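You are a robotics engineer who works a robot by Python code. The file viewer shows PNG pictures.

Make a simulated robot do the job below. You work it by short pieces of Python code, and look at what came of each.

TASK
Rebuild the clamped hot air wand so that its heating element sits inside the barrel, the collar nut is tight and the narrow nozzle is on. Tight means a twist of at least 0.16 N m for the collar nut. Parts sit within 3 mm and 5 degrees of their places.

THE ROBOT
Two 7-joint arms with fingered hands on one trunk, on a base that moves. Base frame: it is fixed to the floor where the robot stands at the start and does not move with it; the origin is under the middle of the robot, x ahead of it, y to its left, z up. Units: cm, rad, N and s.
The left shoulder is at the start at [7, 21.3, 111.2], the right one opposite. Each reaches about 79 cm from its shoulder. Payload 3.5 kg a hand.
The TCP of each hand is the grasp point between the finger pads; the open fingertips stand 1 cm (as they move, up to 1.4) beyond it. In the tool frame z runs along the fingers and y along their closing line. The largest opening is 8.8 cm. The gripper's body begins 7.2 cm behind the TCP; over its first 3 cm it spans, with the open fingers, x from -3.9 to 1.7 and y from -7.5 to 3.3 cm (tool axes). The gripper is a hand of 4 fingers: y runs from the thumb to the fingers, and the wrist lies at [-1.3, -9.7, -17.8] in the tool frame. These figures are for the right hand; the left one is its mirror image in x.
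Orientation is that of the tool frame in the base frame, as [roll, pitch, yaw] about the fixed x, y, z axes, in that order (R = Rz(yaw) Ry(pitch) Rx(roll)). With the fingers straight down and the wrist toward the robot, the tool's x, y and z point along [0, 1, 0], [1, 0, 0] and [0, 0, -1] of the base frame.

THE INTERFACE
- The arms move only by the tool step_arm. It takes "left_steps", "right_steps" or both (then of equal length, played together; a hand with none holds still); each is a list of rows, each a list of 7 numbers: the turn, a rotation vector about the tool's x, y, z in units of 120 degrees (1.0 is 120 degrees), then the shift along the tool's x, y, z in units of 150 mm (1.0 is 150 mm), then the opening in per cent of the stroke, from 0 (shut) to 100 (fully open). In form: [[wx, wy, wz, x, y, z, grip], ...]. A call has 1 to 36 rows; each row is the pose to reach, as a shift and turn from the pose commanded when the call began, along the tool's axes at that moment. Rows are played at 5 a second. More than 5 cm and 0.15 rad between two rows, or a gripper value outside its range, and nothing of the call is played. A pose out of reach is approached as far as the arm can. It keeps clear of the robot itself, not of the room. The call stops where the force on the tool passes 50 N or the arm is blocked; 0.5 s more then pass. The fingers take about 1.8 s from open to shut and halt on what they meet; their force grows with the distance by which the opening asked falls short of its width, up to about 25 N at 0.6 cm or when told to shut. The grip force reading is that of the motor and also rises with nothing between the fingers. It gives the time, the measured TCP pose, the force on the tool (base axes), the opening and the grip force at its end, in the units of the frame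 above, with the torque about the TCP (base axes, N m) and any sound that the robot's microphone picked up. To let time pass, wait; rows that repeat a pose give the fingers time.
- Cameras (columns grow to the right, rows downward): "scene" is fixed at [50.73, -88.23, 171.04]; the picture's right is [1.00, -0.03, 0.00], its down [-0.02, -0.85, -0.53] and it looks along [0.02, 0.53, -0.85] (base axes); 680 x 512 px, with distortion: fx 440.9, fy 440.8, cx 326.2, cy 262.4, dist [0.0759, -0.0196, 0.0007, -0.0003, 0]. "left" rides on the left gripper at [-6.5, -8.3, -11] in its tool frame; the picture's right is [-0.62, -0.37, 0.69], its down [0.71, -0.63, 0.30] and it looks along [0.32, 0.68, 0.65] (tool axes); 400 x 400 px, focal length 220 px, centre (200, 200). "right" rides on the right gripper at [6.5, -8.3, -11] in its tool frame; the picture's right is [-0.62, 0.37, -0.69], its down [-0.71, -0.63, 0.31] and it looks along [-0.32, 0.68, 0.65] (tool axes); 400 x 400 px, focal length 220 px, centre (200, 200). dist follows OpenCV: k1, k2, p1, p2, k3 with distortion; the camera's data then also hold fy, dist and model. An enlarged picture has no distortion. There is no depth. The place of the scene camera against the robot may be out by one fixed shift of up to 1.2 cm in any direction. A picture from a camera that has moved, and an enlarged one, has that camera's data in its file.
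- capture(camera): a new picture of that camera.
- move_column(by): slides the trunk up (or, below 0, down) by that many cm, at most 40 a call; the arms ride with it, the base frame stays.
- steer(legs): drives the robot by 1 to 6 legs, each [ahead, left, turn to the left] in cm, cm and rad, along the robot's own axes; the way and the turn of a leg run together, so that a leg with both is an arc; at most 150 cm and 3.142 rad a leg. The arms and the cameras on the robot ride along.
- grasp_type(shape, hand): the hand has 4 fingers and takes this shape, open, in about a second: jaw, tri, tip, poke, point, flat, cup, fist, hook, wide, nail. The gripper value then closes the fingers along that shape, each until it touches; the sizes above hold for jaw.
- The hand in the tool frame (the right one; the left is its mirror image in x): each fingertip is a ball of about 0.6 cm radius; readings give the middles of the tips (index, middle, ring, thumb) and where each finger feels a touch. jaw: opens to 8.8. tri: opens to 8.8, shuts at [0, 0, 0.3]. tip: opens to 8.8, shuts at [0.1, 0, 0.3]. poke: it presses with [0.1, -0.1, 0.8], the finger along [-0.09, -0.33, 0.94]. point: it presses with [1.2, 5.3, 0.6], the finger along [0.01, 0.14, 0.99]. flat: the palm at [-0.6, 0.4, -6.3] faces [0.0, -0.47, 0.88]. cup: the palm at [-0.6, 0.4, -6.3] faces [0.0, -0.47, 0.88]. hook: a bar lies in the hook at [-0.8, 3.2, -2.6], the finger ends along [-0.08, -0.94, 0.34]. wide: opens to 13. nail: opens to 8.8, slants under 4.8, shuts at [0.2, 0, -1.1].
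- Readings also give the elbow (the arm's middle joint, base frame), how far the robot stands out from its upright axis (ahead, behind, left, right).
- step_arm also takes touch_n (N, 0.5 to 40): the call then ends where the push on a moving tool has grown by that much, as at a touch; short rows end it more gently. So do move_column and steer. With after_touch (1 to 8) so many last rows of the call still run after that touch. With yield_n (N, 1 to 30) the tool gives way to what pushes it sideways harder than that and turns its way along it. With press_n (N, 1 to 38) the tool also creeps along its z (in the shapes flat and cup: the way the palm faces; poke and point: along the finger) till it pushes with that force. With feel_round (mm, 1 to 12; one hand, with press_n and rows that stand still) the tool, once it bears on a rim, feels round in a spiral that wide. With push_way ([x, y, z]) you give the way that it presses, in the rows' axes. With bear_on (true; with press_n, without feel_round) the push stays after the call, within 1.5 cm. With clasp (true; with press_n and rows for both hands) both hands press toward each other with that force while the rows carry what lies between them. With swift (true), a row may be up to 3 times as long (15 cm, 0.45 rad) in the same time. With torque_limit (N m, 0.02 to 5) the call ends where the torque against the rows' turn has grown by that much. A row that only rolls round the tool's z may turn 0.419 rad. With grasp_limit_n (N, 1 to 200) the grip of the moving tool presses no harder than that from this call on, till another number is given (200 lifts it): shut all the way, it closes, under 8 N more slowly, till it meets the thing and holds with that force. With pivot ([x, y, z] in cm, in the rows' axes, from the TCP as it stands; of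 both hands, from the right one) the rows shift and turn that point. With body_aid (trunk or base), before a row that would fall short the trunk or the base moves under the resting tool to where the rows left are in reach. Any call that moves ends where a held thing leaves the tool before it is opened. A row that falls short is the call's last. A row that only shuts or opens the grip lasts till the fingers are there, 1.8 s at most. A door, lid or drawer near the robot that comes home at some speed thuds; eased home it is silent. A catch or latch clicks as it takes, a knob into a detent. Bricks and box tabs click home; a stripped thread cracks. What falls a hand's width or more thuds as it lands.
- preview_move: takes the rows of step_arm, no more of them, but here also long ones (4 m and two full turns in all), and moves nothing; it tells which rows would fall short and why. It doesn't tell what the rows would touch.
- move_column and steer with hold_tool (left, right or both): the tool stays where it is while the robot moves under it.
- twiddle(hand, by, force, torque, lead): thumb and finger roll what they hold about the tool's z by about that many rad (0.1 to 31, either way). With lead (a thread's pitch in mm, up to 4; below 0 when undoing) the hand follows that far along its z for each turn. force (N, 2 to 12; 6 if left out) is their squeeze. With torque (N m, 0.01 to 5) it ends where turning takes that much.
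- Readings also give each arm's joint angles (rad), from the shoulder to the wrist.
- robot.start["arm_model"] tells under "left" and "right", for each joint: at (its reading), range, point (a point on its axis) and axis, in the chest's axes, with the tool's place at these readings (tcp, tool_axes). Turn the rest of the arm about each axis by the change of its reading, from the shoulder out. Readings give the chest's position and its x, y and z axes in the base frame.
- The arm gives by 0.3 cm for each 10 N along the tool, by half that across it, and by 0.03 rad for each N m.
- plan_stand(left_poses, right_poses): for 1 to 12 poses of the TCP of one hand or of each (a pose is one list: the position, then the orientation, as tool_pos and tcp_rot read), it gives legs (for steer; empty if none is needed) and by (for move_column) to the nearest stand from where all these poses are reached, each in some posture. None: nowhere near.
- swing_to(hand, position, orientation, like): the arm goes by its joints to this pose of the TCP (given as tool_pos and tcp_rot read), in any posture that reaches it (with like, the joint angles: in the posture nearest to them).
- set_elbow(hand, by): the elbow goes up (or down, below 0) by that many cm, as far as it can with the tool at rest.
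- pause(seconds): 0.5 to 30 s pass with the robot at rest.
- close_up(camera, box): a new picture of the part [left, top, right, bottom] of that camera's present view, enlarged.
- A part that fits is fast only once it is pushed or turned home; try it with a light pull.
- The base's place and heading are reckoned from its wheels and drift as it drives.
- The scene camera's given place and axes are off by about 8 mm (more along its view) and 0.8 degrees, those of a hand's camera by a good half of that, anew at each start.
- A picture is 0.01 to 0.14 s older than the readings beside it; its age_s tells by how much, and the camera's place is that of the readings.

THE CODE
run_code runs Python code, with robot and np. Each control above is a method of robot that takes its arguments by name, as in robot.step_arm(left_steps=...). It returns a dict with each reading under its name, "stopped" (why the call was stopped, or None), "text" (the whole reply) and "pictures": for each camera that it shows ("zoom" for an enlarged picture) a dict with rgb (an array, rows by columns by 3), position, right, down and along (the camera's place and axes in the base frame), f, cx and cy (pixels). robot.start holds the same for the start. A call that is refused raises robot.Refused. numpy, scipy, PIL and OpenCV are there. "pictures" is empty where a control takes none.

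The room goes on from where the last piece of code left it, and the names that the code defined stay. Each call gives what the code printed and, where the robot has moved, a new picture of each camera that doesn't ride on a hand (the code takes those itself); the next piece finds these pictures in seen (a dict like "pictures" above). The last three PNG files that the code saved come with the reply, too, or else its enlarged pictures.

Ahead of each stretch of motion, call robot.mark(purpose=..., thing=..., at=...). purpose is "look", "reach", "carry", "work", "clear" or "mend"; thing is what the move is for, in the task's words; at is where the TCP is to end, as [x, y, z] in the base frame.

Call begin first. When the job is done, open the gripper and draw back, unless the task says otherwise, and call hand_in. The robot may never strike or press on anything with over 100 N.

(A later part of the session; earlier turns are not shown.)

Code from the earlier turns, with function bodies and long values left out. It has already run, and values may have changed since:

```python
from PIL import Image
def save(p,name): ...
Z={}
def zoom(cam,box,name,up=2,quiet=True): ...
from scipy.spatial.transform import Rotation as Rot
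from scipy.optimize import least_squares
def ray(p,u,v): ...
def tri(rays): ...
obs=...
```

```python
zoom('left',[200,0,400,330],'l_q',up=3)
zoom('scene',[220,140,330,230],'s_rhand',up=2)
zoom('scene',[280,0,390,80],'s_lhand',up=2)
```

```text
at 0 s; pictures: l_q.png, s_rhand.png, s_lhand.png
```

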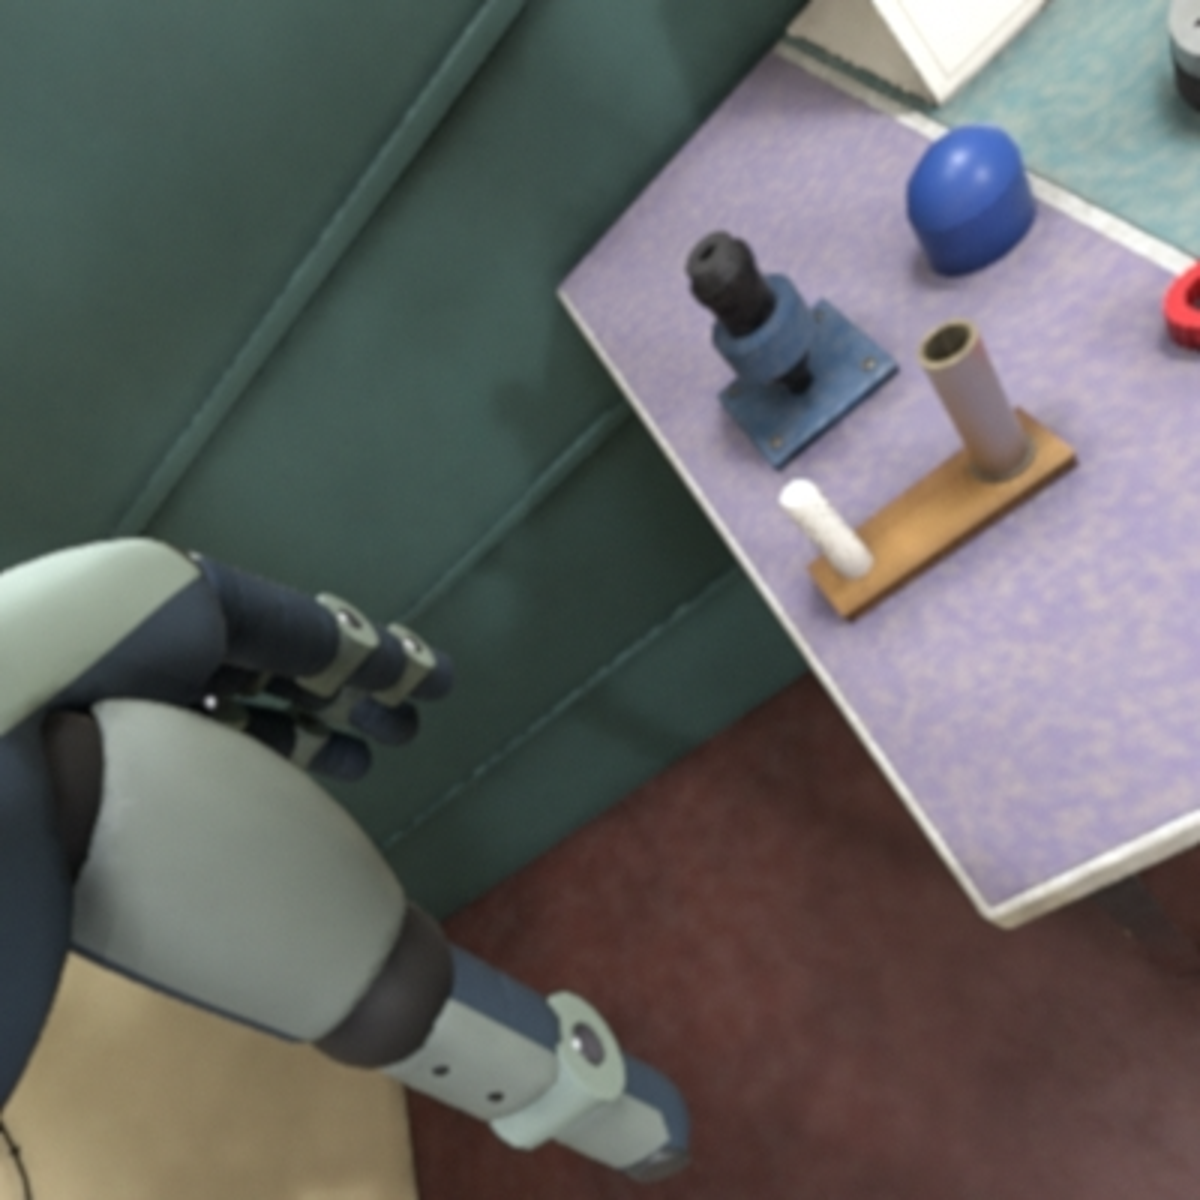

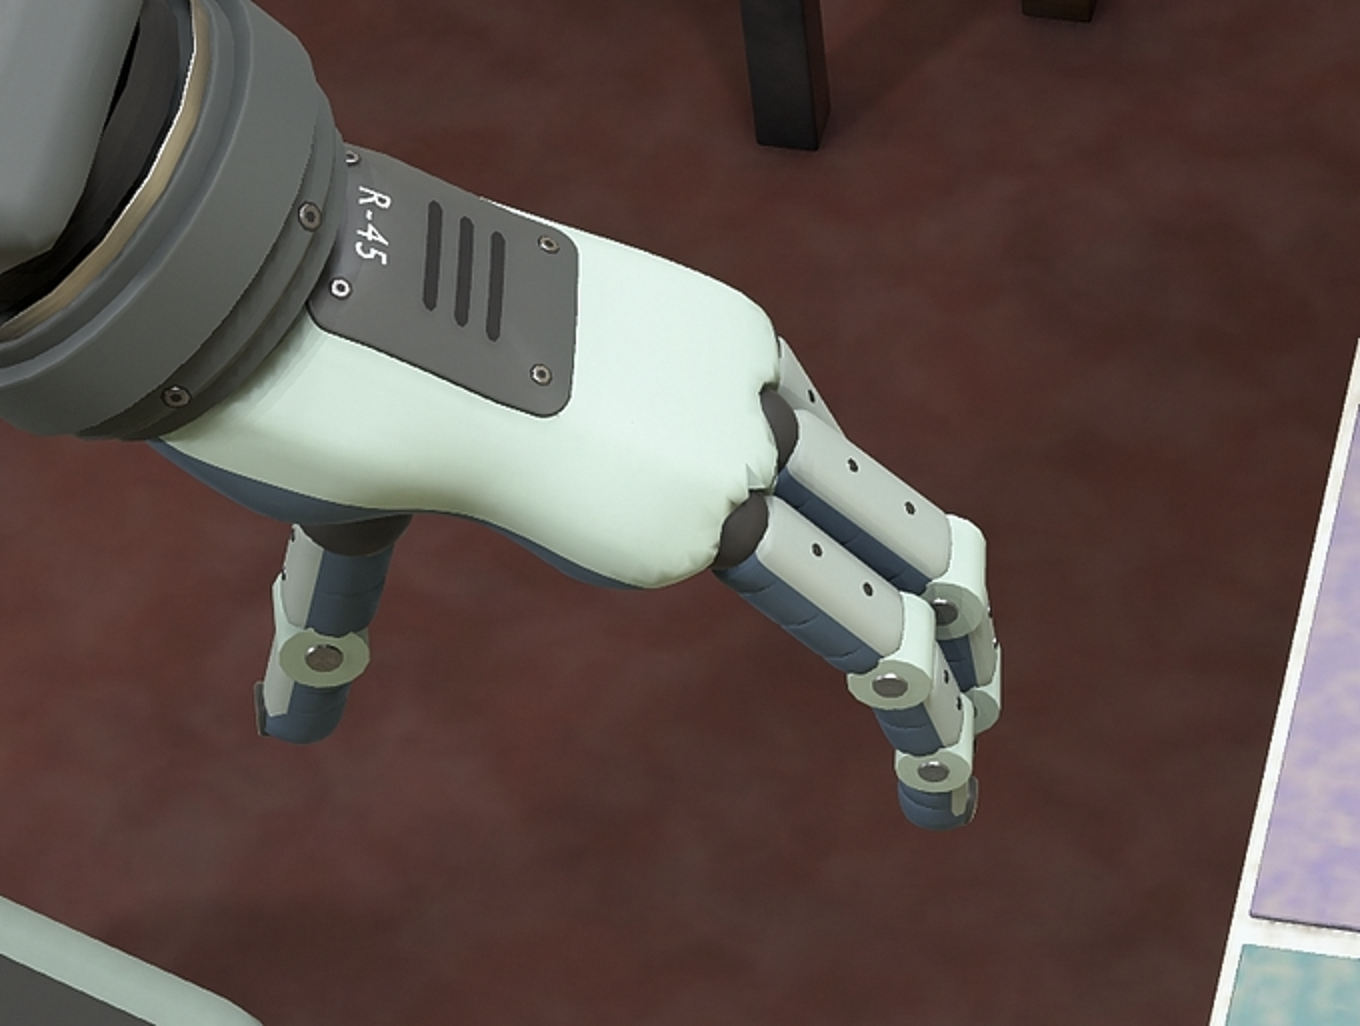

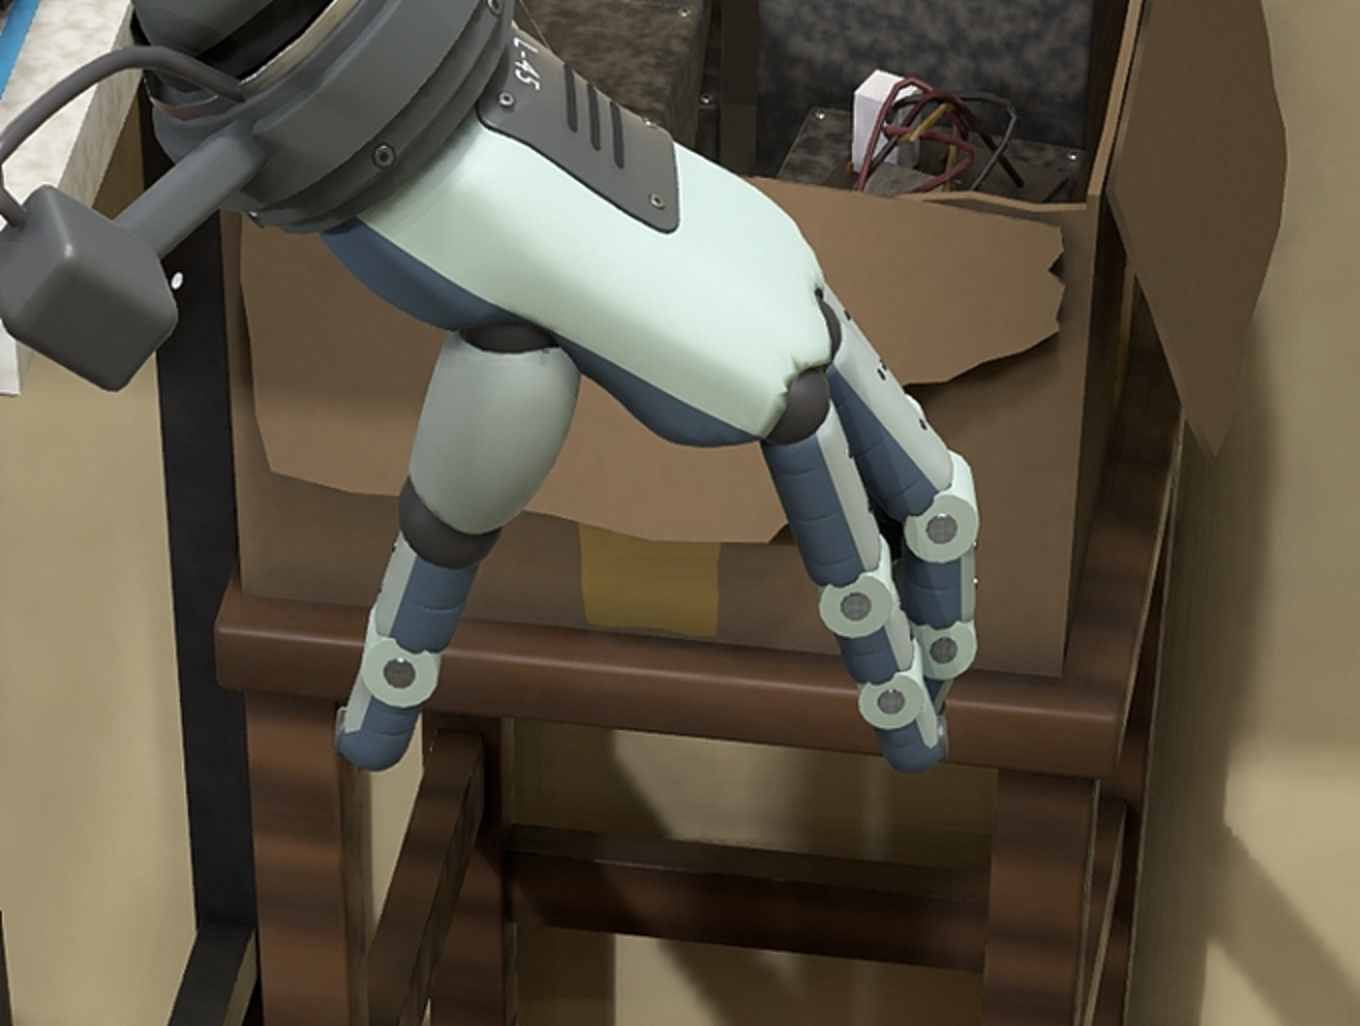

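```python
st=robot.start
def TR(r,h): return np.array(r[h+'_tool_pos'],float), Rot.from_euler('xyz',r[h+'_tcp_rot']).as_matrix()
def camof(n): return {'s':'scene','r':'right','l':'left'}[n[0]]
def Rc(p):
    M=np.array([p['right'],p['down'],p['along']],float).T
    U,_,V=np.linalg.svd(M); return U@V
def corr(p,c):  # c: rotvec(3), shift(3) in camera axes
    R=Rc(p); return np.array(p['position'],float)+R@c[3:], R@Rot.from_rotvec(c[:3]).as_matrix()
def proj(p,X,c):
    o,R=corr(p,c); q=(np.atleast_2d(X)-o)@R
    uv=np.stack([p['f']*q[:,0]/q[:,2]+p['cx'],p['f']*q[:,1]/q[:,2]+p['cy']],1)
    up=p.get('up',1); return ((uv+0.5)*up-0.5).squeeze()
obs.update({
'tcornerNL':[('s_q',172,69),('l_q',992,907)],
'tcornerFL':[('s_q',958,165),('l_q',562,291),('r_q1',1033,294)],
'matA':[('s_q',128,285),('r_q1',194,954)],
'matB':[('s_q',126,294),('r_q1',215,982)],
'cardTL':[('s_q',1129,150),('r_q2',812,85)],
'cardTR':[('s_q',1288,923),('r_q2',1166,791)],
'cardBL':[('s_q',703,375),('r_q2',319,427),('l_q',938,103)],
'm1':[('s_q',438,402),('r_q2',224,621)],
'm2':[('s_q',520,383),('r_q2',263,538)],
'm3':[('s_q',555,454),('r_q2',355,619)],
'm4':[('s_q',472,476),('r_q2',322,704)],
'd1':[('s_q',304,572),('r_q2',266,966)],
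'd2':[('s_q',352,562),('r_q2',290,907)],
'd3':[('s_q',396,586),('r_q2',344,899)],
'd4':[('s_q',293,656),('r_q2',342,1077)],
})
known=[]
for h,n,i,uv in [('right','s_rhand',3,(302,705)),('right','s_rhand',2,(937,791)),('left','s_lhand',3,(374,736)),('left','s_lhand',0,(912,738)),
                 ('right','r_q2',1,(535,922)),('right','r_q2',2,(603,972)),('left','l_q',1,(392,720)),('left','l_q',2,(345,756)),('left','l_q',0,(427,675))]:
    t,R=TR(st,h); known.append((n,t+R@np.array(st[h+'_fingertips'][i]),uv))
names=list(obs); X0=np.array([tri([ray(Z[n],u,v) for n,u,v in obs[k]])[0] for k in names])
ci={'scene':0,'right':1,'left':2}
def res(x):
    C=x[:18].reshape(3,6); X=x[18:].reshape(-1,3); r=[]
    for k,P in zip(names,X):
        for n,u,v in obs[k]:
            r+=list((proj(Z[n],P,C[ci[camof(n)]])-[u,v])/1.5)
    for n,P,uv in known:
        r+=list((proj(Z[n],P,C[ci[camof(n)]])-uv)/(5 if n[0]=='s' else 5))
    r+=list(C[0,:3]/0.01)+list(C[0,3:]/0.9)+list(C[1,:3]/0.006)+list(C[1,3:]/0.3)+list(C[2,:3]/0.006)+list(C[2,3:]/0.3)
    z=lambda k:X[names.index(k),2]
    for g in [['tcornerNL','tcornerFL','matA','matB'],['rk1','rk2','rk3'],['scr1','scr2','scr3'],['m1','m2','m3','m4'],['cardTL','cardTR']]:
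        m=np.mean([z(k) for k in g]); r+=[(z(k)-m)/0.05 for k in g]
    return np.array(r)
s=least_squares(res,np.r_[np.zeros(18),X0.ravel()])
C=s.x[:18].reshape(3,6); P0=dict(zip(names,s.x[18:].reshape(-1,3)))
print(C, s.cost, np.abs(s.fun).max())
for k in names: print(k,P0[k])
for n,P,uv in known: print(n,proj(Z[n],P,C[ci[camof(n)]])-uv)
```

```text
[[-0.013  0.001  0.007  0.633  0.02   0.848]
 [ 0.004  0.003 -0.006 -0.094 -0.304 -0.42 ]
 [ 0.004 -0.001 -0.001  0.14   0.613  0.242]] 28.487870824793116 2.043457219725113
handle [ 85.488 -12.278  90.4  ]
barrel [ 71.955 -13.313  88.155]
elem [73.434 -5.933 86.894]
scr1 [ 82.569 -14.702  79.317]
scr2 [ 88.25  -15.907  79.333]
scr3 [83.825 -8.809 79.352]
nut [ 70.174 -22.474  79.98 ]
noz [ 48.075 -76.105  82.222]
wide [ 54.89  -73.692  82.282]
rk1 [ 69.713 -14.817  79.231]
rk2 [ 73.586 -15.613  79.266]
rk3 [72.064 -3.571 79.289]
tcornerNL [57.725  1.809 78.033]
tcornerFL [116.822 -10.41   78.007]
matA [ 53.298 -19.39   78.029]
matB [ 53.11  -20.255  78.032]
cardTL [107.539 -32.147 104.758]
cardTR [ 98.973 -73.346 104.792]
cardBL [ 92.991 -29.155  78.653]
m1 [ 73.391 -32.78   82.006]
m2 [ 79.054 -31.381  81.987]
m3 [ 80.469 -37.005  82.008]
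m4 [ 74.795 -38.428  81.995]
d1 [ 63.586 -44.046  80.29 ]
d2 [ 66.719 -43.429  80.252]
d3 [ 69.28  -45.275  80.355]
d4 [ 62.419 -49.719  80.307]
s_rhand [-3.694 -4.174]
s_rhand [-0.897  3.969]
s_lhand [ 4.98  -6.397]
s_lhand [0.25  4.622]
r_q2 [ 4.122 -4.844]
r_q2 [-0.579 -1.443]
l_q [1.546 3.705]
l_q [4.623 5.871]
l_q [3.905 0.745]
at 0 s; pictures: none, as the robot has not moved
```

```python
from PIL import ImageDraw
CC={'scene':C[0],'right':C[1],'left':C[2]}
def circ(c,r,n=72,ax=None):
    a=np.linspace(0,2*np.pi,n+1)
    if ax is None: e1,e2=np.array([1,0,0.]),np.array([0,1,0.])
    else:
        ax=np.array(ax,float)/np.linalg.norm(ax); e1=np.cross([0,1,0.],ax); e1/=np.linalg.norm(e1); e2=np.cross(ax,e1)
    return np.array(c)+r*(np.outer(np.cos(a),e1)+np.outer(np.sin(a),e2))
def overlay(n,circles,out=None,c=None,pts=()):
    p=Z[n]; up=p.get('up',1); im=Image.fromarray(np.asarray(p['rgb']).astype(np.uint8)); im=im.resize((im.width*up,im.height*up),Image.BICUBIC)
    d=ImageDraw.Draw(im); cc=CC[camof(n)] if c is None else c
    for ci_ in circles:
        uv=proj(p,circ(*ci_[:2],ax=ci_[2] if len(ci_)>2 else None),cc)
        for q in uv: d.ellipse([q[0]-1,q[1]-1,q[0]+1,q[1]+1],fill=(0,255,0))
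    for X in pts:
        q=proj(p,X,cc); d.ellipse([q[0]-3,q[1]-3,q[0]+3,q[1]+3],fill=(255,0,255))
    if out: im.save(out)
    return im
H=P0['handle'];B=P0['barrel'];E=P0['elem'];N=P0['nut'];NZ=P0['noz']
dz=lambda P,d:np.array(P)+[0,0,d]
at=lambda P,z:np.array([P[0],P[1],z])
a=overlay('r_handle',[(H,0.45),(H,1.3),(dz(H,-1.3),1.4),(dz(H,-1.3),1.7)])
b=overlay('r_barrel',[(B,1.2),(B,0.95),(at(B,79.45),1.45),(at(B,79.45),1.2)])
c_=overlay('r_elem',[(E,0.7),(dz(E,-0.3),0.85),(at(E,79.3),0.85)])
d_=overlay('r_nut',[(N,1.85),(N,1.25),(at(N,78.0),1.85)])
W=Image.new('RGB',(1600,1600));W.paste(a,(0,0));W.paste(b,(800,0));W.paste(c_,(0,800));W.paste(d_,(800,800));W.save('ov.png')
zoom('right',[200,325,267,392],'r_noz2')
```

```text
at 0 s; pictures: ov.png, r_noz2.png
```

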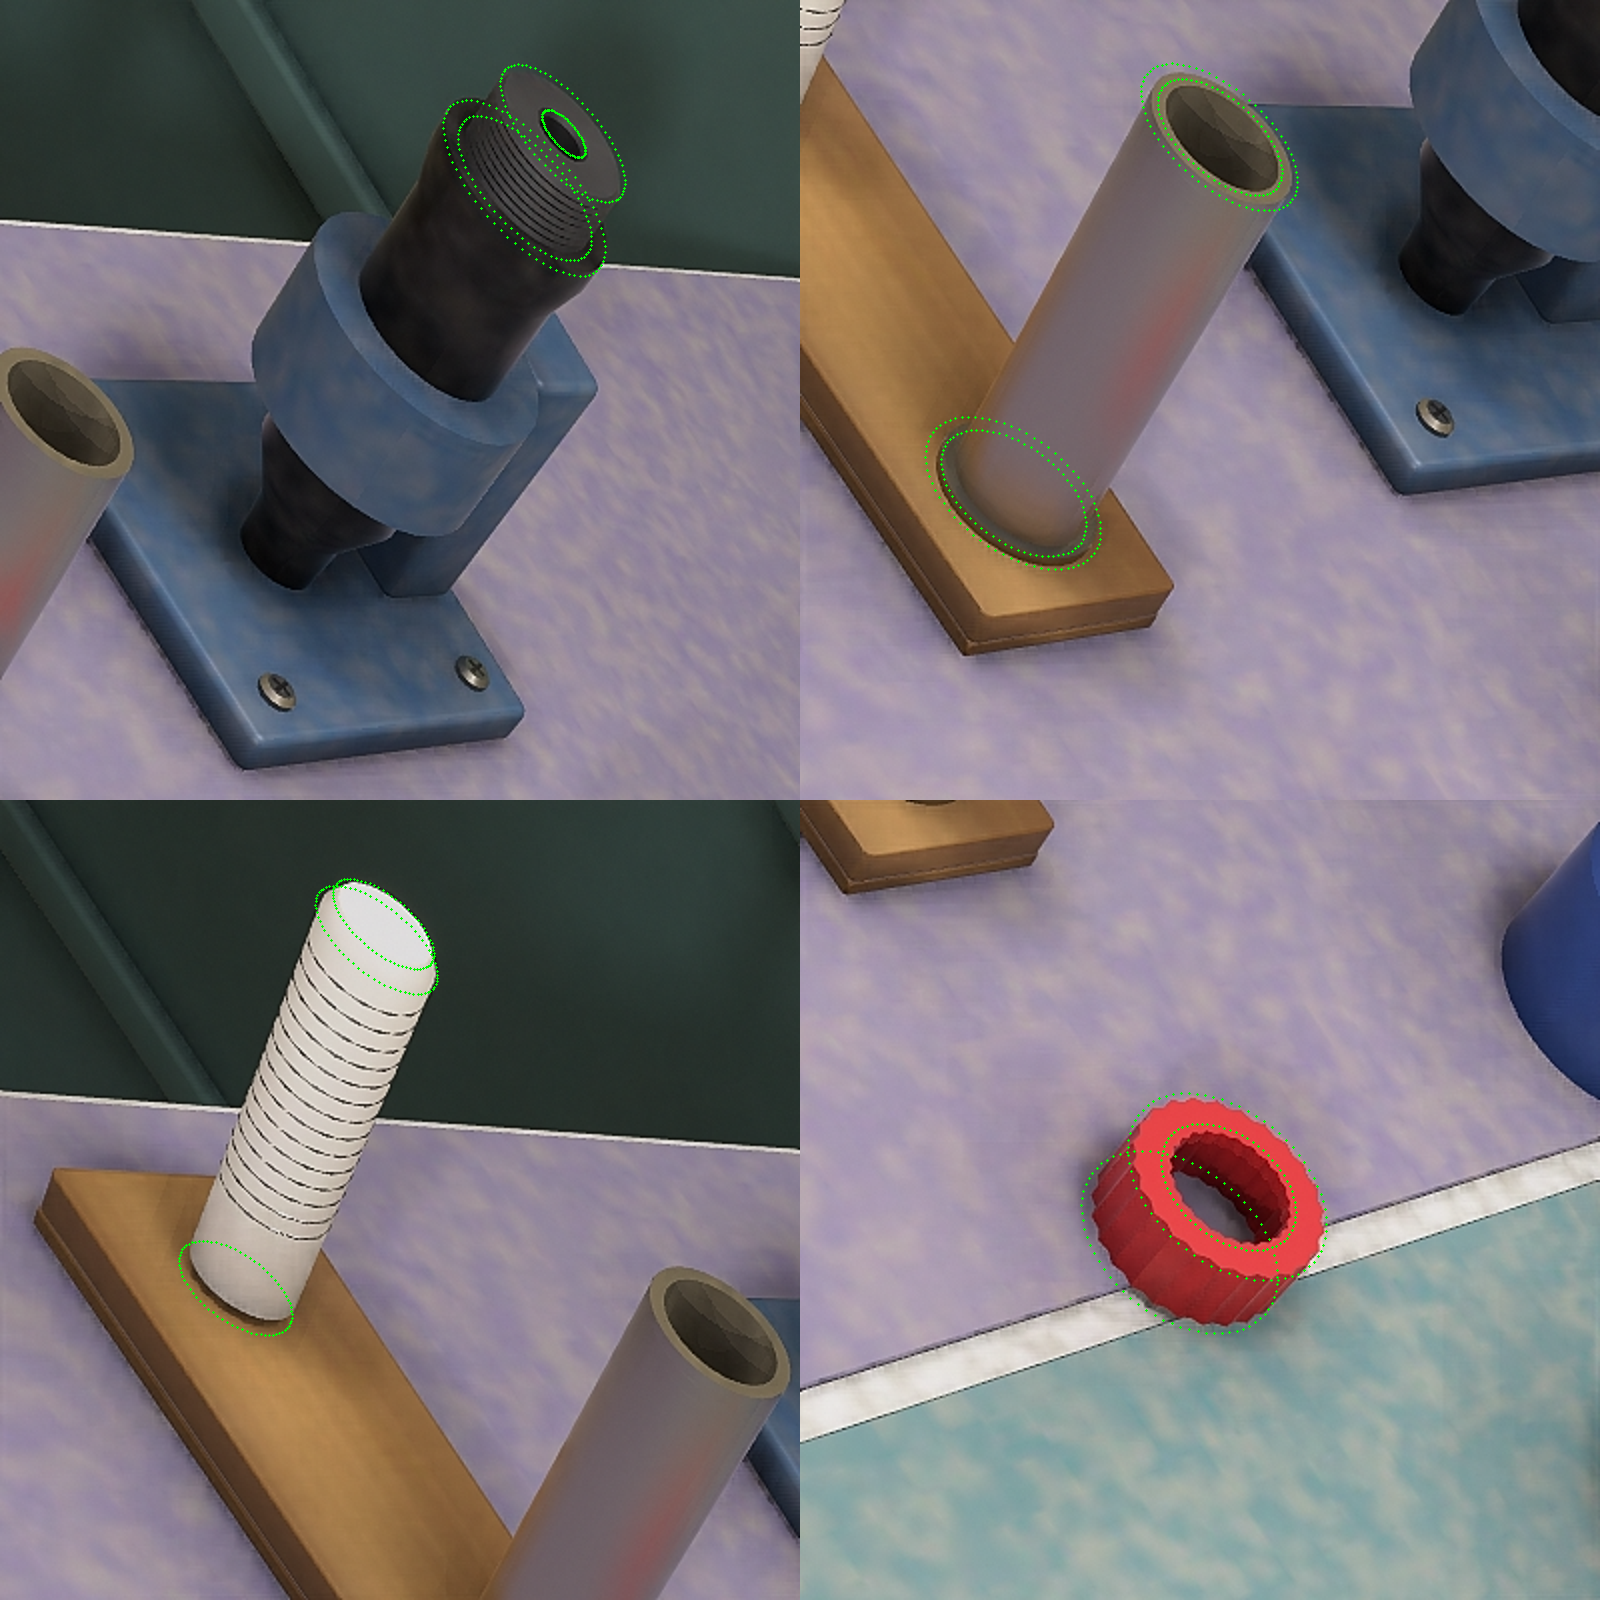

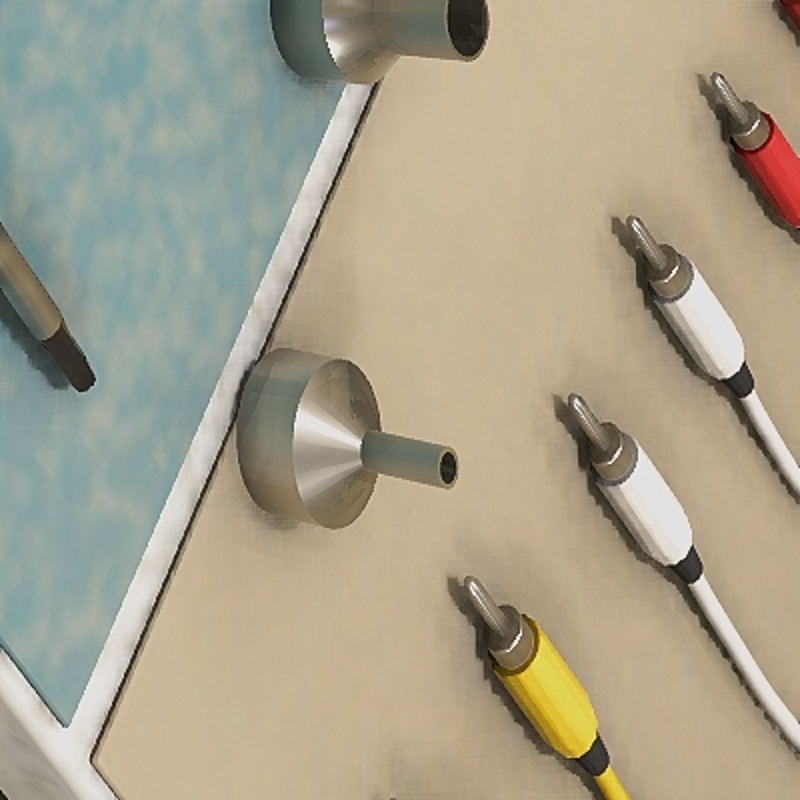

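```python
AM=robot.start['arm_model']
def fk(h,q,pts=False):
    m=AM[h]; R=np.eye(3); t=np.zeros(3); Ps=[];As=[]
    for i in range(7):
        a=np.array(m['axis'][i]);a/=np.linalg.norm(a); p=np.array(m['point'][i])
        Ps.append(R@p+t); As.append(R@a)
        Ri=Rot.from_rotvec(a*(q[i]-m['at'][i])).as_matrix()
        t=R@(p-Ri@p)+t; R=R@Ri
    T=R@np.array(m['tcp'])+t; M=R@np.array(m['tool_axes']).T
    return (T,M,np.array(Ps),np.array(As)) if pts else (T,M)
def ik(h,pos,R,q0,it=60,marg=0.08):
    lo,hi=np.array(AM[h]['range']).T; lo=lo+marg; hi=hi-marg; q=np.clip(np.array(q0,float),lo,hi)
    mid=(lo+hi)/2
    for k in range(it):
        T,M,Ps,As=fk(h,q,True)
        e=np.r_[(pos-T)/20,Rot.from_matrix(R@M.T).as_rotvec()]
        if np.linalg.norm(e)<2e-3: return q,True
        J=np.vstack([np.cross(As,T-Ps).T/20,As.T])
        w=np.clip(np.minimum(q-lo,hi-q)/0.3,0.02,1)
        g=J.T@e; w=np.where(np.sign(g)==np.sign(mid-q),1,w)
        Jw=J*w; dq=w*(J.T@np.linalg.solve(Jw@J.T+1e-3*np.eye(6),e))
        q=np.clip(q+dq*min(1,0.3/np.abs(dq).max()),lo,hi)
    return q,False
RD=np.array([[0,1,0],[1,0,0],[0,0,-1.]]).T
def Rz(a): return Rot.from_euler('z',a).as_matrix()
def Rtool(yaw,tilt=0,pitch=0):
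    # tilt>0: world up leans toward tool +x
    return Rz(np.radians(yaw))@RD@Rot.from_euler('x',np.radians(pitch)).as_matrix()@Rot.from_euler('y',np.radians(tilt)).as_matrix()
print(Rtool(0,35).T@[0,0,1])
def tochest(stand,zc,pos,R):
    Q=Rz(stand[2]); return Q.T@(np.array(pos)-[stand[0],stand[1],zc])-[0.35,0,0], Q.T@R
def yawrange(h,stand,zc,tilt,y0):
    out=[]
    qs,ok=ik(h,*tochest(stand,zc,at(H,91),Rtool(y0,tilt)),AM[h]['at'],it=150)
    if not ok: return None
    for sgn in (-1,1):
        q=qs;y=y0
        while abs(y-y0)<200:
            q2,ok=ik(h,*tochest(stand,zc,at(H,91),Rtool(y+sgn*10,tilt)),q)
            if not ok: break
            q=q2;y+=sgn*10
        out.append(y)
    return out
for stand in [(26,3,-0.2),(26,-5,-0.2),(24,-12,-0.2),(28,10,-0.3),(30,15,-0.5),(22,-25,-0.2)]:
    for zc in (111,120,127):
        print(stand,zc,'R',yawrange('right',stand,zc,35,-30),'L',yawrange('left',stand,zc,-35,10),
          'noz',[ik('right',*tochest(stand,zc,at(NZ,79.2),Rtool(y)),AM['right']['at'],it=150)[1] for y in (-30,-60)])
```

```text
[ 0.574  0.    -0.819]
(26, 3, -0.2) 111 R [-80, 40] L [-60, 50] noz [True, True]
(26, 3, -0.2) 120 R [-80, 40] L [-60, 70] noz [True, True]
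(26, 3, -0.2) 127 R [-110, 30] L [-50, 70] noz [False, True]
(26, -5, -0.2) 111 R [-70, 40] L [-70, 60] noz [True, True]
(26, -5, -0.2) 120 R [-100, 40] L [-60, 60] noz [True, True]
(26, -5, -0.2) 127 R [-90, 30] L [-60, 60] noz [True, True]
(24, -12, -0.2) 111 R [-70, 30] L [-70, 80] noz [True, True]
(24, -12, -0.2) 120 R [-70, 30] L [-60, 80] noz [True, True]
(24, -12, -0.2) 127 R [-70, 20] L [-50, 110] noz [True, True]
(28, 10, -0.3) 111 R [-90, 40] L [-70, 40] noz [False, False]
(28, 10, -0.3) 120 R [-90, 30] L [-60, 60] noz [False, False]
(28, 10, -0.3) 127 R [-120, 20] L [-50, 60] noz [False, False]
(30, 15, -0.5) 111 R [-90, 20] L [-80, 40] noz [False, False]
(30, 15, -0.5) 120 R [-120, 10] L [-70, 40] noz [False, False]
(30, 15, -0.5) 127 R [-110, 0] L [-60, 70] noz [False, False]
(22, -25, -0.2) 111 R None L [-60, 110] noz [True, True]
(22, -25, -0.2) 120 R None L [-50, 110] noz [True, True]
(22, -25, -0.2) 127 R None L [-40, 130] noz [True, True]
at 0 s; pictures: none, as the robot has not moved
```

```python
rng=np.random.default_rng(0)
def allik(h,pos,R,n=10):
    lo,hi=np.array(AM[h]['range']).T; S=[]
    for k in range(n):
        q0=np.array(AM[h]['at']) if k==0 else rng.uniform(lo,hi)
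        q,ok=ik(h,pos,R,q0,it=80)
        if ok: S.append(q)
    return S
stand=(27,-2,-0.2)
for zc in (100,118):
  for y in range(-150,91,20):
    S=allik('right',*tochest(stand,zc,at(H,91),Rtool(y,35)),n=8)
    print(zc,y,len(S),[ (np.round(q,1).tolist(),np.round(fk('right',q,True)[2][3]).tolist()) for q in S[:2]])
```

```text
100 -150 0 []
100 -130 0 []
100 -110 0 []
100 -90 0 []
100 -70 4 [([2.4, -0.3, 0.7, 1.5, 1.0, -0.2, 1.3], [26.0, -10.0, 19.0]), ([2.4, -0.3, 0.7, 1.5, 1.0, -0.2, 1.3], [26.0, -10.0, 19.0])]
100 -50 4 [([2.6, -0.3, 0.5, 1.7, 0.4, -0.1, 1.3], [23.0, -11.0, 22.0]), ([2.0, 0.2, 1.5, 1.5, 1.4, 0.5, 0.7], [34.0, -23.0, 11.0])]
100 -30 5 [([2.6, -0.3, 0.2, 1.7, -0.1, 0.0, 1.0], [23.0, -11.0, 23.0]), ([2.1, 0.3, 1.1, 1.7, 0.8, 0.2, 0.4], [32.0, -27.0, 15.0])]
100 -10 5 [([2.5, -0.3, -0.1, 1.6, -0.6, 0.0, 0.7], [26.0, -12.0, 21.0]), ([2.5, -0.3, -0.0, 1.6, -0.5, -0.0, 0.7], [26.0, -14.0, 21.0])]
100 10 6 [([2.3, -0.3, -0.3, 1.3, -1.0, -0.1, 0.6], [30.0, -14.0, 17.0]), ([2.2, 0.3, 0.6, 1.4, -0.0, -0.4, -0.1], [31.0, -27.0, 16.0])]
100 30 5 [([2.0, -0.1, -0.1, 0.7, -1.2, -0.5, 0.5], [35.0, -20.0, 10.0]), ([1.9, 0.3, 1.3, 1.0, 0.7, -0.8, -0.9], [35.0, -27.0, 8.0])]
100 50 4 [([1.7, -0.0, 0.8, 0.2, -0.5, -1.5, -0.2], [36.0, -18.0, 2.0]), ([1.8, 0.0, 0.9, 0.5, 0.1, -1.4, -0.7], [36.0, -20.0, 6.0])]
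100 70 0 []
100 90 0 []
118 -150 0 []
118 -130 0 []
118 -110 0 []
118 -90 2 [([1.0, -0.1, 1.8, 1.2, -0.4, 1.9, -0.9], [32.0, -17.0, -15.0]), ([0.9, -0.1, 2.2, 1.2, 0.7, 1.9, -0.1], [31.0, -15.0, -16.0])]
118 -70 4 [([1.9, -0.3, 0.8, 1.3, 1.1, 0.3, 1.4], [33.0, -10.0, 6.0]), ([1.9, -0.3, 0.8, 1.3, 1.1, 0.3, 1.4], [33.0, -10.0, 6.0])]
118 -50 6 [([2.1, -0.3, 0.5, 1.6, 0.6, 0.4, 1.2], [32.0, -11.0, 11.0]), ([0.6, -0.1, 2.3, 1.5, -1.1, 1.3, -2.5], [25.0, -16.0, -23.0])]
118 -30 5 [([2.1, -0.3, 0.2, 1.6, 0.0, 0.4, 0.9], [32.0, -11.0, 12.0]), ([2.1, -0.3, 0.2, 1.6, 0.0, 0.4, 0.9], [32.0, -11.0, 12.0])]
118 -10 4 [([2.0, -0.3, -0.1, 1.5, -0.5, 0.3, 0.6], [33.0, -12.0, 10.0]), ([1.0, 0.4, 2.2, 1.5, 0.8, 0.6, -1.0], [31.0, -31.0, -14.0])]
118 10 6 [([1.9, -0.2, -0.2, 1.2, -0.9, 0.1, 0.4], [35.0, -15.0, 7.0]), ([1.6, 0.4, 1.0, 1.3, 0.2, -0.2, -0.6], [35.0, -30.0, 1.0])]
118 30 3 [([1.6, -0.1, -0.1, 0.6, -1.0, -0.4, 0.3], [36.0, -20.0, -1.0]), ([1.6, 0.2, 0.9, 1.0, 0.1, -0.7, -0.8], [36.0, -26.0, -0.0])]
118 50 0 []
118 70 0 []
118 90 0 []
at 0 s; pictures: none, as the robot has not moved
```

```python
def rayc(n,u,v,c=None):
    p=Z[n]; o,R=corr(p,CC[camof(n)] if c is None else c); up=p.get('up',1)
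    u=(u+0.5)/up-0.5; v=(v+0.5)/up-0.5
    d=R@np.array([(u-p['cx'])/p['f'],(v-p['cy'])/p['f'],1]); return o,d/np.linalg.norm(d)
def onz(n,u,v,z,c=None):
    o,d=rayc(n,u,v,c); return o+d*(z-o[2])/d[2]
print('leg',tri([rayc('r_q1',80,1040),rayc('l_q',1160,920)]))
zoom('right',[0,150,260,400],'r_low',up=2)
for stand in [(24,-20,-0.2),(26,-20,-0.2),(23,-28,-0.2),(24,-20,0.0),(23,-26,0.0),(26,-14,-0.1)]:
    for zc in (111,118):
        print(stand,zc,'L',yawrange('left',stand,zc,-35,10),
          'noz',[ik('right',*tochest(stand,zc,at(NZ,79.2),Rtool(y)),AM['right']['at'],it=150)[1] for y in (0,-30,-60)],
          'top',[ik('right',*tochest(stand,zc,at(H,z),Rtool(y)),AM['right']['at'],it=150)[1] for y in (0,25) for z in (99,106)])
print(robot.plan_stand(left_poses=[list(at(H,91))+list(Rot.from_matrix(Rtool(y,-35)).as_euler('xyz')) for y in (-50,0,50,100)]+[list(at(N,79))+list(Rot.from_matrix(Rtool(0,-35)).as_euler('xyz'))],
   right_poses=[list(at(NZ,79))+list(Rot.from_matrix(Rtool(-30)).as_euler('xyz')),list(at(H,104))+list(Rot.from_matrix(Rtool(20)).as_euler('xyz'))])['text'])
```

```text
leg (array([65.368, -5.654, 27.435]), [3.71, 3.71])
(24, -20, -0.2) 111 L [-70, 100] noz [True, True, True] top [False, False, False, False]
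(24, -20, -0.2) 118 L [-70, 100] noz [True, True, True] top [False, False, False, False]
(26, -20, -0.2) 111 L [-80, 100] noz [True, True, True] top [False, False, False, False]
(26, -20, -0.2) 118 L [-80, 100] noz [True, True, True] top [False, False, False, False]
(23, -28, -0.2) 111 L [-60, 120] noz [True, True, True] top [False, False, False, False]
(23, -28, -0.2) 118 L [-60, 150] noz [True, True, True] top [False, False, False, False]
(24, -20, 0.0) 111 L [-50, 80] noz [True, True, True] top [True, False, True, True]
(24, -20, 0.0) 118 L [-50, 80] noz [True, True, True] top [True, True, True, True]
(23, -26, 0.0) 111 L [-50, 90] noz [True, True, True] top [False, False, False, False]
(23, -26, 0.0) 118 L [-40, 90] noz [True, True, True] top [False, False, False, False]
(26, -14, -0.1) 111 L [-70, 80] noz [True, True, True] top [True, True, True, True]
(26, -14, -0.1) 118 L [-60, 80] noz [True, True, True] top [True, True, True, True]
legs: [[37.5, -22.5, 0.0]]
by: 10.0
at 0 s; pictures: scene, r_low.png
```

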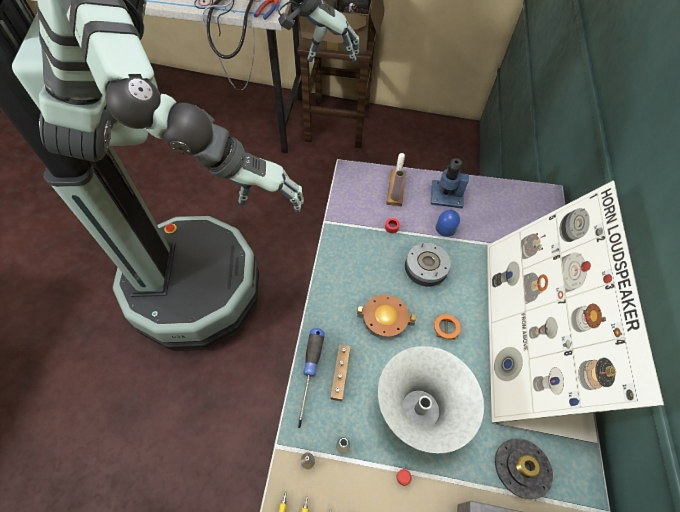

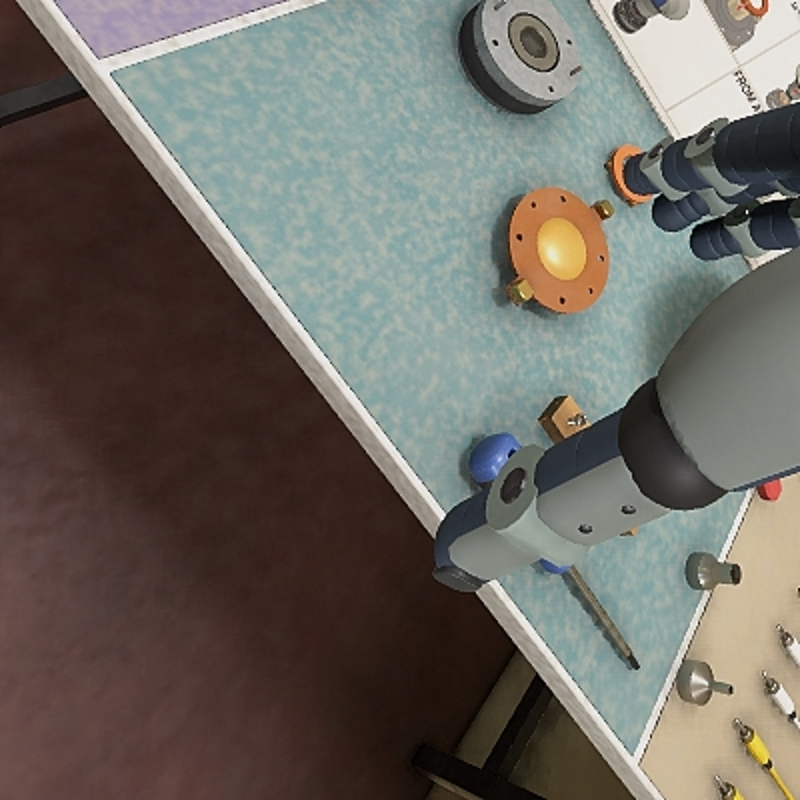

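```python
for stand in [(30,-18,-0.05),(32,-20,0.0),(32,-18,-0.1),(30,-16,-0.12),(33,-15,-0.15)]:
    for zc in (111,118):
        print(stand,zc,'L',yawrange('left',stand,zc,-35,10),
          'noz',[ik('right',*tochest(stand,zc,at(NZ,79.2),Rtool(y)),AM['right']['at'],it=150)[1] for y in (0,-30,-60)],
          'top',[ik('right',*tochest(stand,zc,at(H,z),Rtool(y)),AM['right']['at'],it=150)[1] for y in (0,25,45) for z in (99,106)],
          'Lpick',[ik('left',*tochest(stand,zc,p,Rtool(y,t)),AM['left']['at'],it=150)[1] for p,y,t in [(at(E,85),-15,0),(at(B,86),-15,0),(at(N,79),0,-35),(at(N,79),25,-35),(at(H,107),-15,0),(at(H,102),25,-35)]])
```

```text
(30, -18, -0.05) 111 L [-90, 80] noz [True, True, True] top [True, True, True, True, True, True] Lpick [True, True, True, True, True, True]
(30, -18, -0.05) 118 L [-80, 80] noz [True, True, True] top [True, True, True, True, True, True] Lpick [True, True, True, True, True, True]
(32, -20, 0.0) 111 L [-90, 80] noz [True, True, True] top [True, True, True, True, True, True] Lpick [True, True, True, False, True, True]
(32, -20, 0.0) 118 L [-80, 80] noz [True, True, True] top [True, True, True, True, True, True] Lpick [True, True, True, True, True, True]
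(32, -18, -0.1) 111 L [-100, 90] noz [True, True, True] top [True, True, True, True, True, True] Lpick [False, True, True, False, True, True]
(32, -18, -0.1) 118 L [-100, 80] noz [True, True, True] top [True, True, True, True, True, True] Lpick [True, True, True, False, True, True]
(30, -16, -0.12) 111 L [-90, 80] noz [True, True, True] top [True, True, True, True, True, True] Lpick [True, True, True, False, True, True]
(30, -16, -0.12) 118 L [-90, 80] noz [True, True, True] top [True, True, True, True, True, True] Lpick [True, True, True, True, True, True]
(33, -15, -0.15) 111 L [-110, 80] noz [True, True, True] top [True, True, True, True, True, True] Lpick [False, False, True, False, True, True]
(33, -15, -0.15) 118 L [-110, 80] noz [True, True, True] top [True, True, True, True, True, True] Lpick [True, True, True, False, True, True]
at 0 s; pictures: none, as the robot has not moved
```

```python
robot.mark(purpose='reach',thing='heating element',at=[73.4,-5.9,85.0])
r=robot.steer(legs=[[30.4,-17.2,-0.05]]); print(r['text'])
r=robot.grasp_type(shape='tri',hand='left'); print(r['text'])
last=r
p=robot.capture(camera='left')['pictures']['left']; Z['l1']=p; p['up']=2
Image.fromarray(p['rgb']).resize((800,800),Image.BICUBIC).save('l1.png')
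p=robot.capture(camera='right')['pictures']['right']; Z['r1']=p; p['up']=2
Image.fromarray(p['rgb']).resize((800,800),Image.BICUBIC).save('r1.png')
```

```text
time_s: 2.8
left_tool_pos: [85.64, -16.01, 106.74]
left_tcp_rot: [-3.137, -0.002, 1.515]
left_wrist_force: [0.3, 0.4, 0.0]
left_ft_torque: [-0.01, 0.0, -0.01]
left_gripper_width: 8.78
left_grasp_force: 0.1
left_shape: jaw
left_fingertips: [[-0.55, 4.9, 0.23], [0.96, 4.95, 0.31], [2.35, 4.97, 0.03], [-0.02, -4.97, 0.08]]
left_joint angles: [2.693, -0.075, 0.51, 1.644, 0.456, -0.41, 0.119]
left_elbow: [52.25, -1.83, 136.75]
right_tool_pos: [70.26, -56.82, 107.41]
right_tcp_rot: [-3.137, -0.004, 1.517]
right_wrist_force: [0.5, 0.0, 0.1]
right_ft_torque: [0.01, -0.03, -0.04]
right_gripper_width: 8.75
right_grasp_force: 0.1
right_shape: jaw
right_fingertips: [[0.53, 4.87, 0.15], [-0.94, 4.99, 0.28], [-2.32, 5.03, 0.0], [-0.01, -5.08, 0.08]]
right_joint angles: [2.784, -0.188, -1.018, 2.087, -0.932, -0.286, -0.264]
right_elbow: [46.93, -37.1, 138.14]
trunk travel left (down, up): [-67.5, 16.5]
robot x, y, heading: [29.76, -17.97, -0.052]
stands out: [62.5, 26.5, 26.9, 42.1]
chest position: [29.75, -18.25, 111.24]
chest axes: [[0.9984, -0.0555, -0.0038], [0.0555, 0.9985, 0.0014], [0.0037, -0.0016, 1.0]]
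time_s: 3.7
left_tool_pos: [85.59, -16.1, 106.89]
left_tcp_rot: [-3.139, -0.002, 1.515]
left_wrist_force: [0.1, -0.5, 0.5]
left_ft_torque: [0.0, 0.02, 0.0]
left_gripper_width: 8.64
left_grasp_force: 0.1
left_shape: tri
left_fingertips: [[-0.71, 4.9, 0.2], [0.73, 5.03, 0.33], [2.16, -0.55, -4.21], [-0.02, -4.97, 0.08]]
left_joint angles: [2.695, -0.073, 0.51, 1.646, 0.457, -0.408, 0.119]
left_elbow: [52.43, -1.77, 136.48]
right_tool_pos: [70.08, -56.81, 107.58]
right_tcp_rot: [-3.14, -0.001, 1.514]
right_wrist_force: [0.9, -0.2, 0.1]
right_ft_torque: [-0.02, -0.01, -0.01]
right_gripper_width: 8.75
right_grasp_force: 0.0
right_shape: jaw
right_fingertips: [[0.53, 4.87, 0.15], [-0.94, 4.99, 0.28], [-2.32, 5.03, 0.0], [-0.01, -5.08, 0.08]]
right_joint angles: [2.786, -0.188, -1.018, 2.089, -0.934, -0.286, -0.265]
right_elbow: [46.96, -37.1, 138.04]
trunk travel left (down, up): [-67.5, 16.5]
robot x, y, heading: [29.77, -17.98, -0.052]
stands out: [62.3, 26.5, 27.0, 42.1]
chest position: [29.65, -18.18, 111.2]
chest axes: [[0.9985, -0.0555, -0.0025], [0.0555, 0.9985, 0.0008], [0.0025, -0.0009, 1.0]]
at 4 s; pictures: scene, l1.png, r1.png
```

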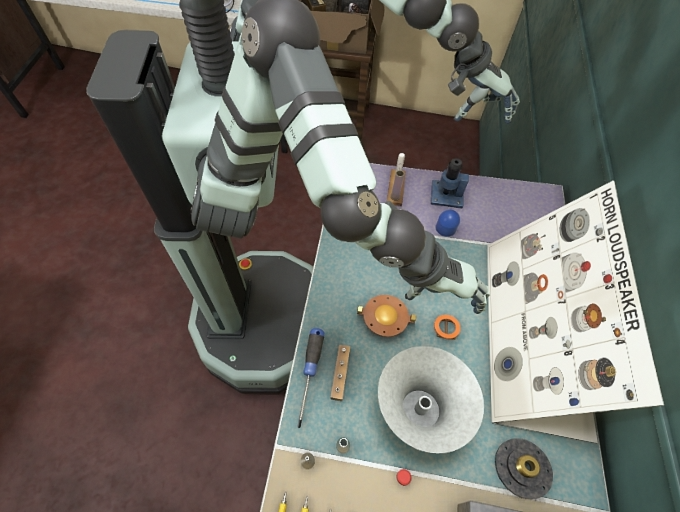

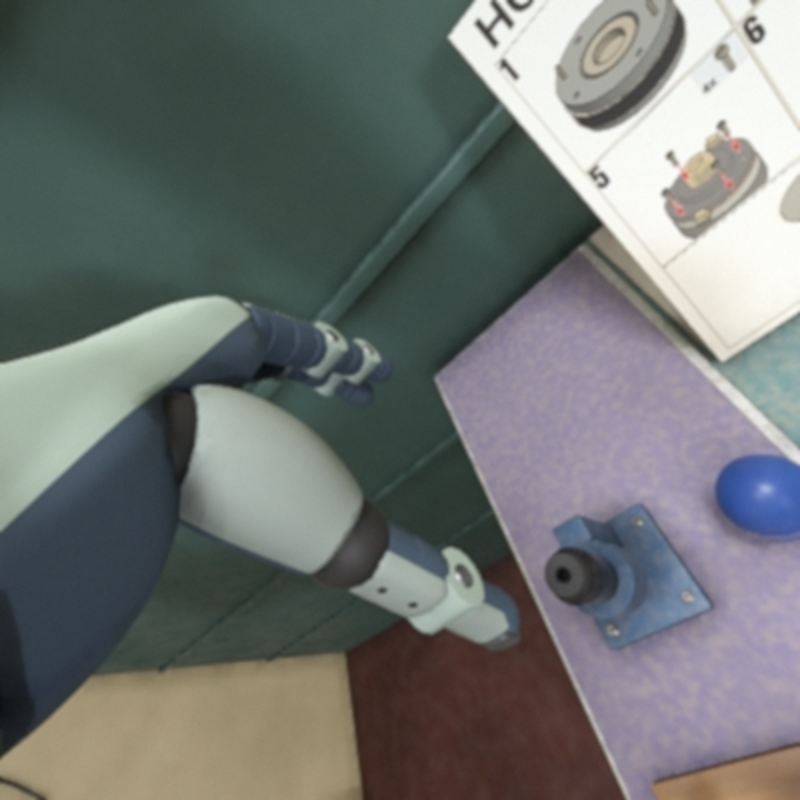

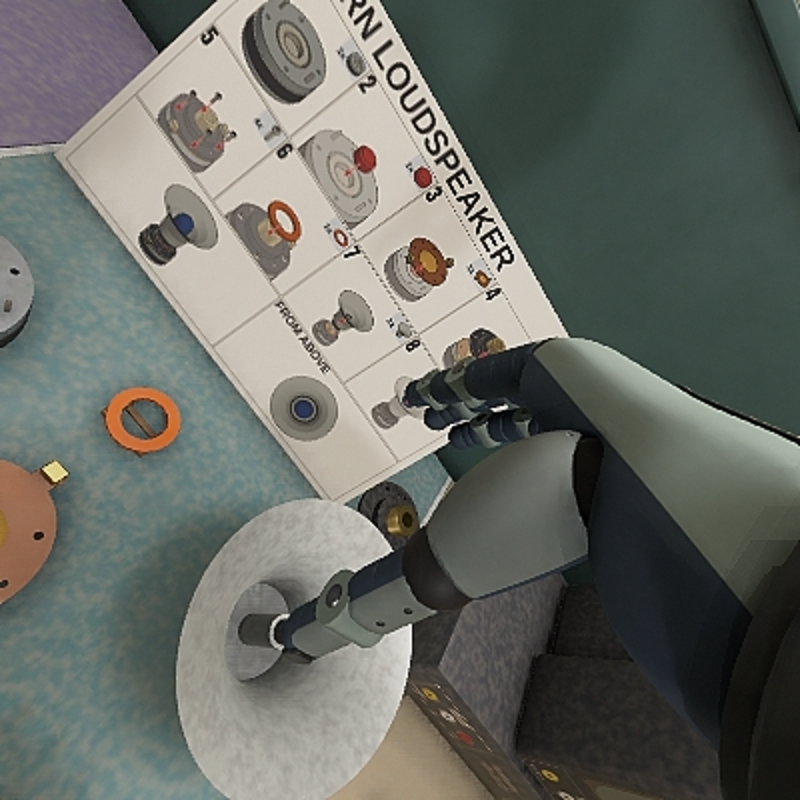

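```python
zoom('left',[265,240,365,340],'l1_handle')
zoom('left',[200,0,400,200],'l1_card',up=3)
zoom('scene',[440,55,530,130],'s1_lhand',up=2)
pose1=last
```

```text
at 4 s; pictures: l1_handle.png, l1_card.png, s1_lhand.png
```

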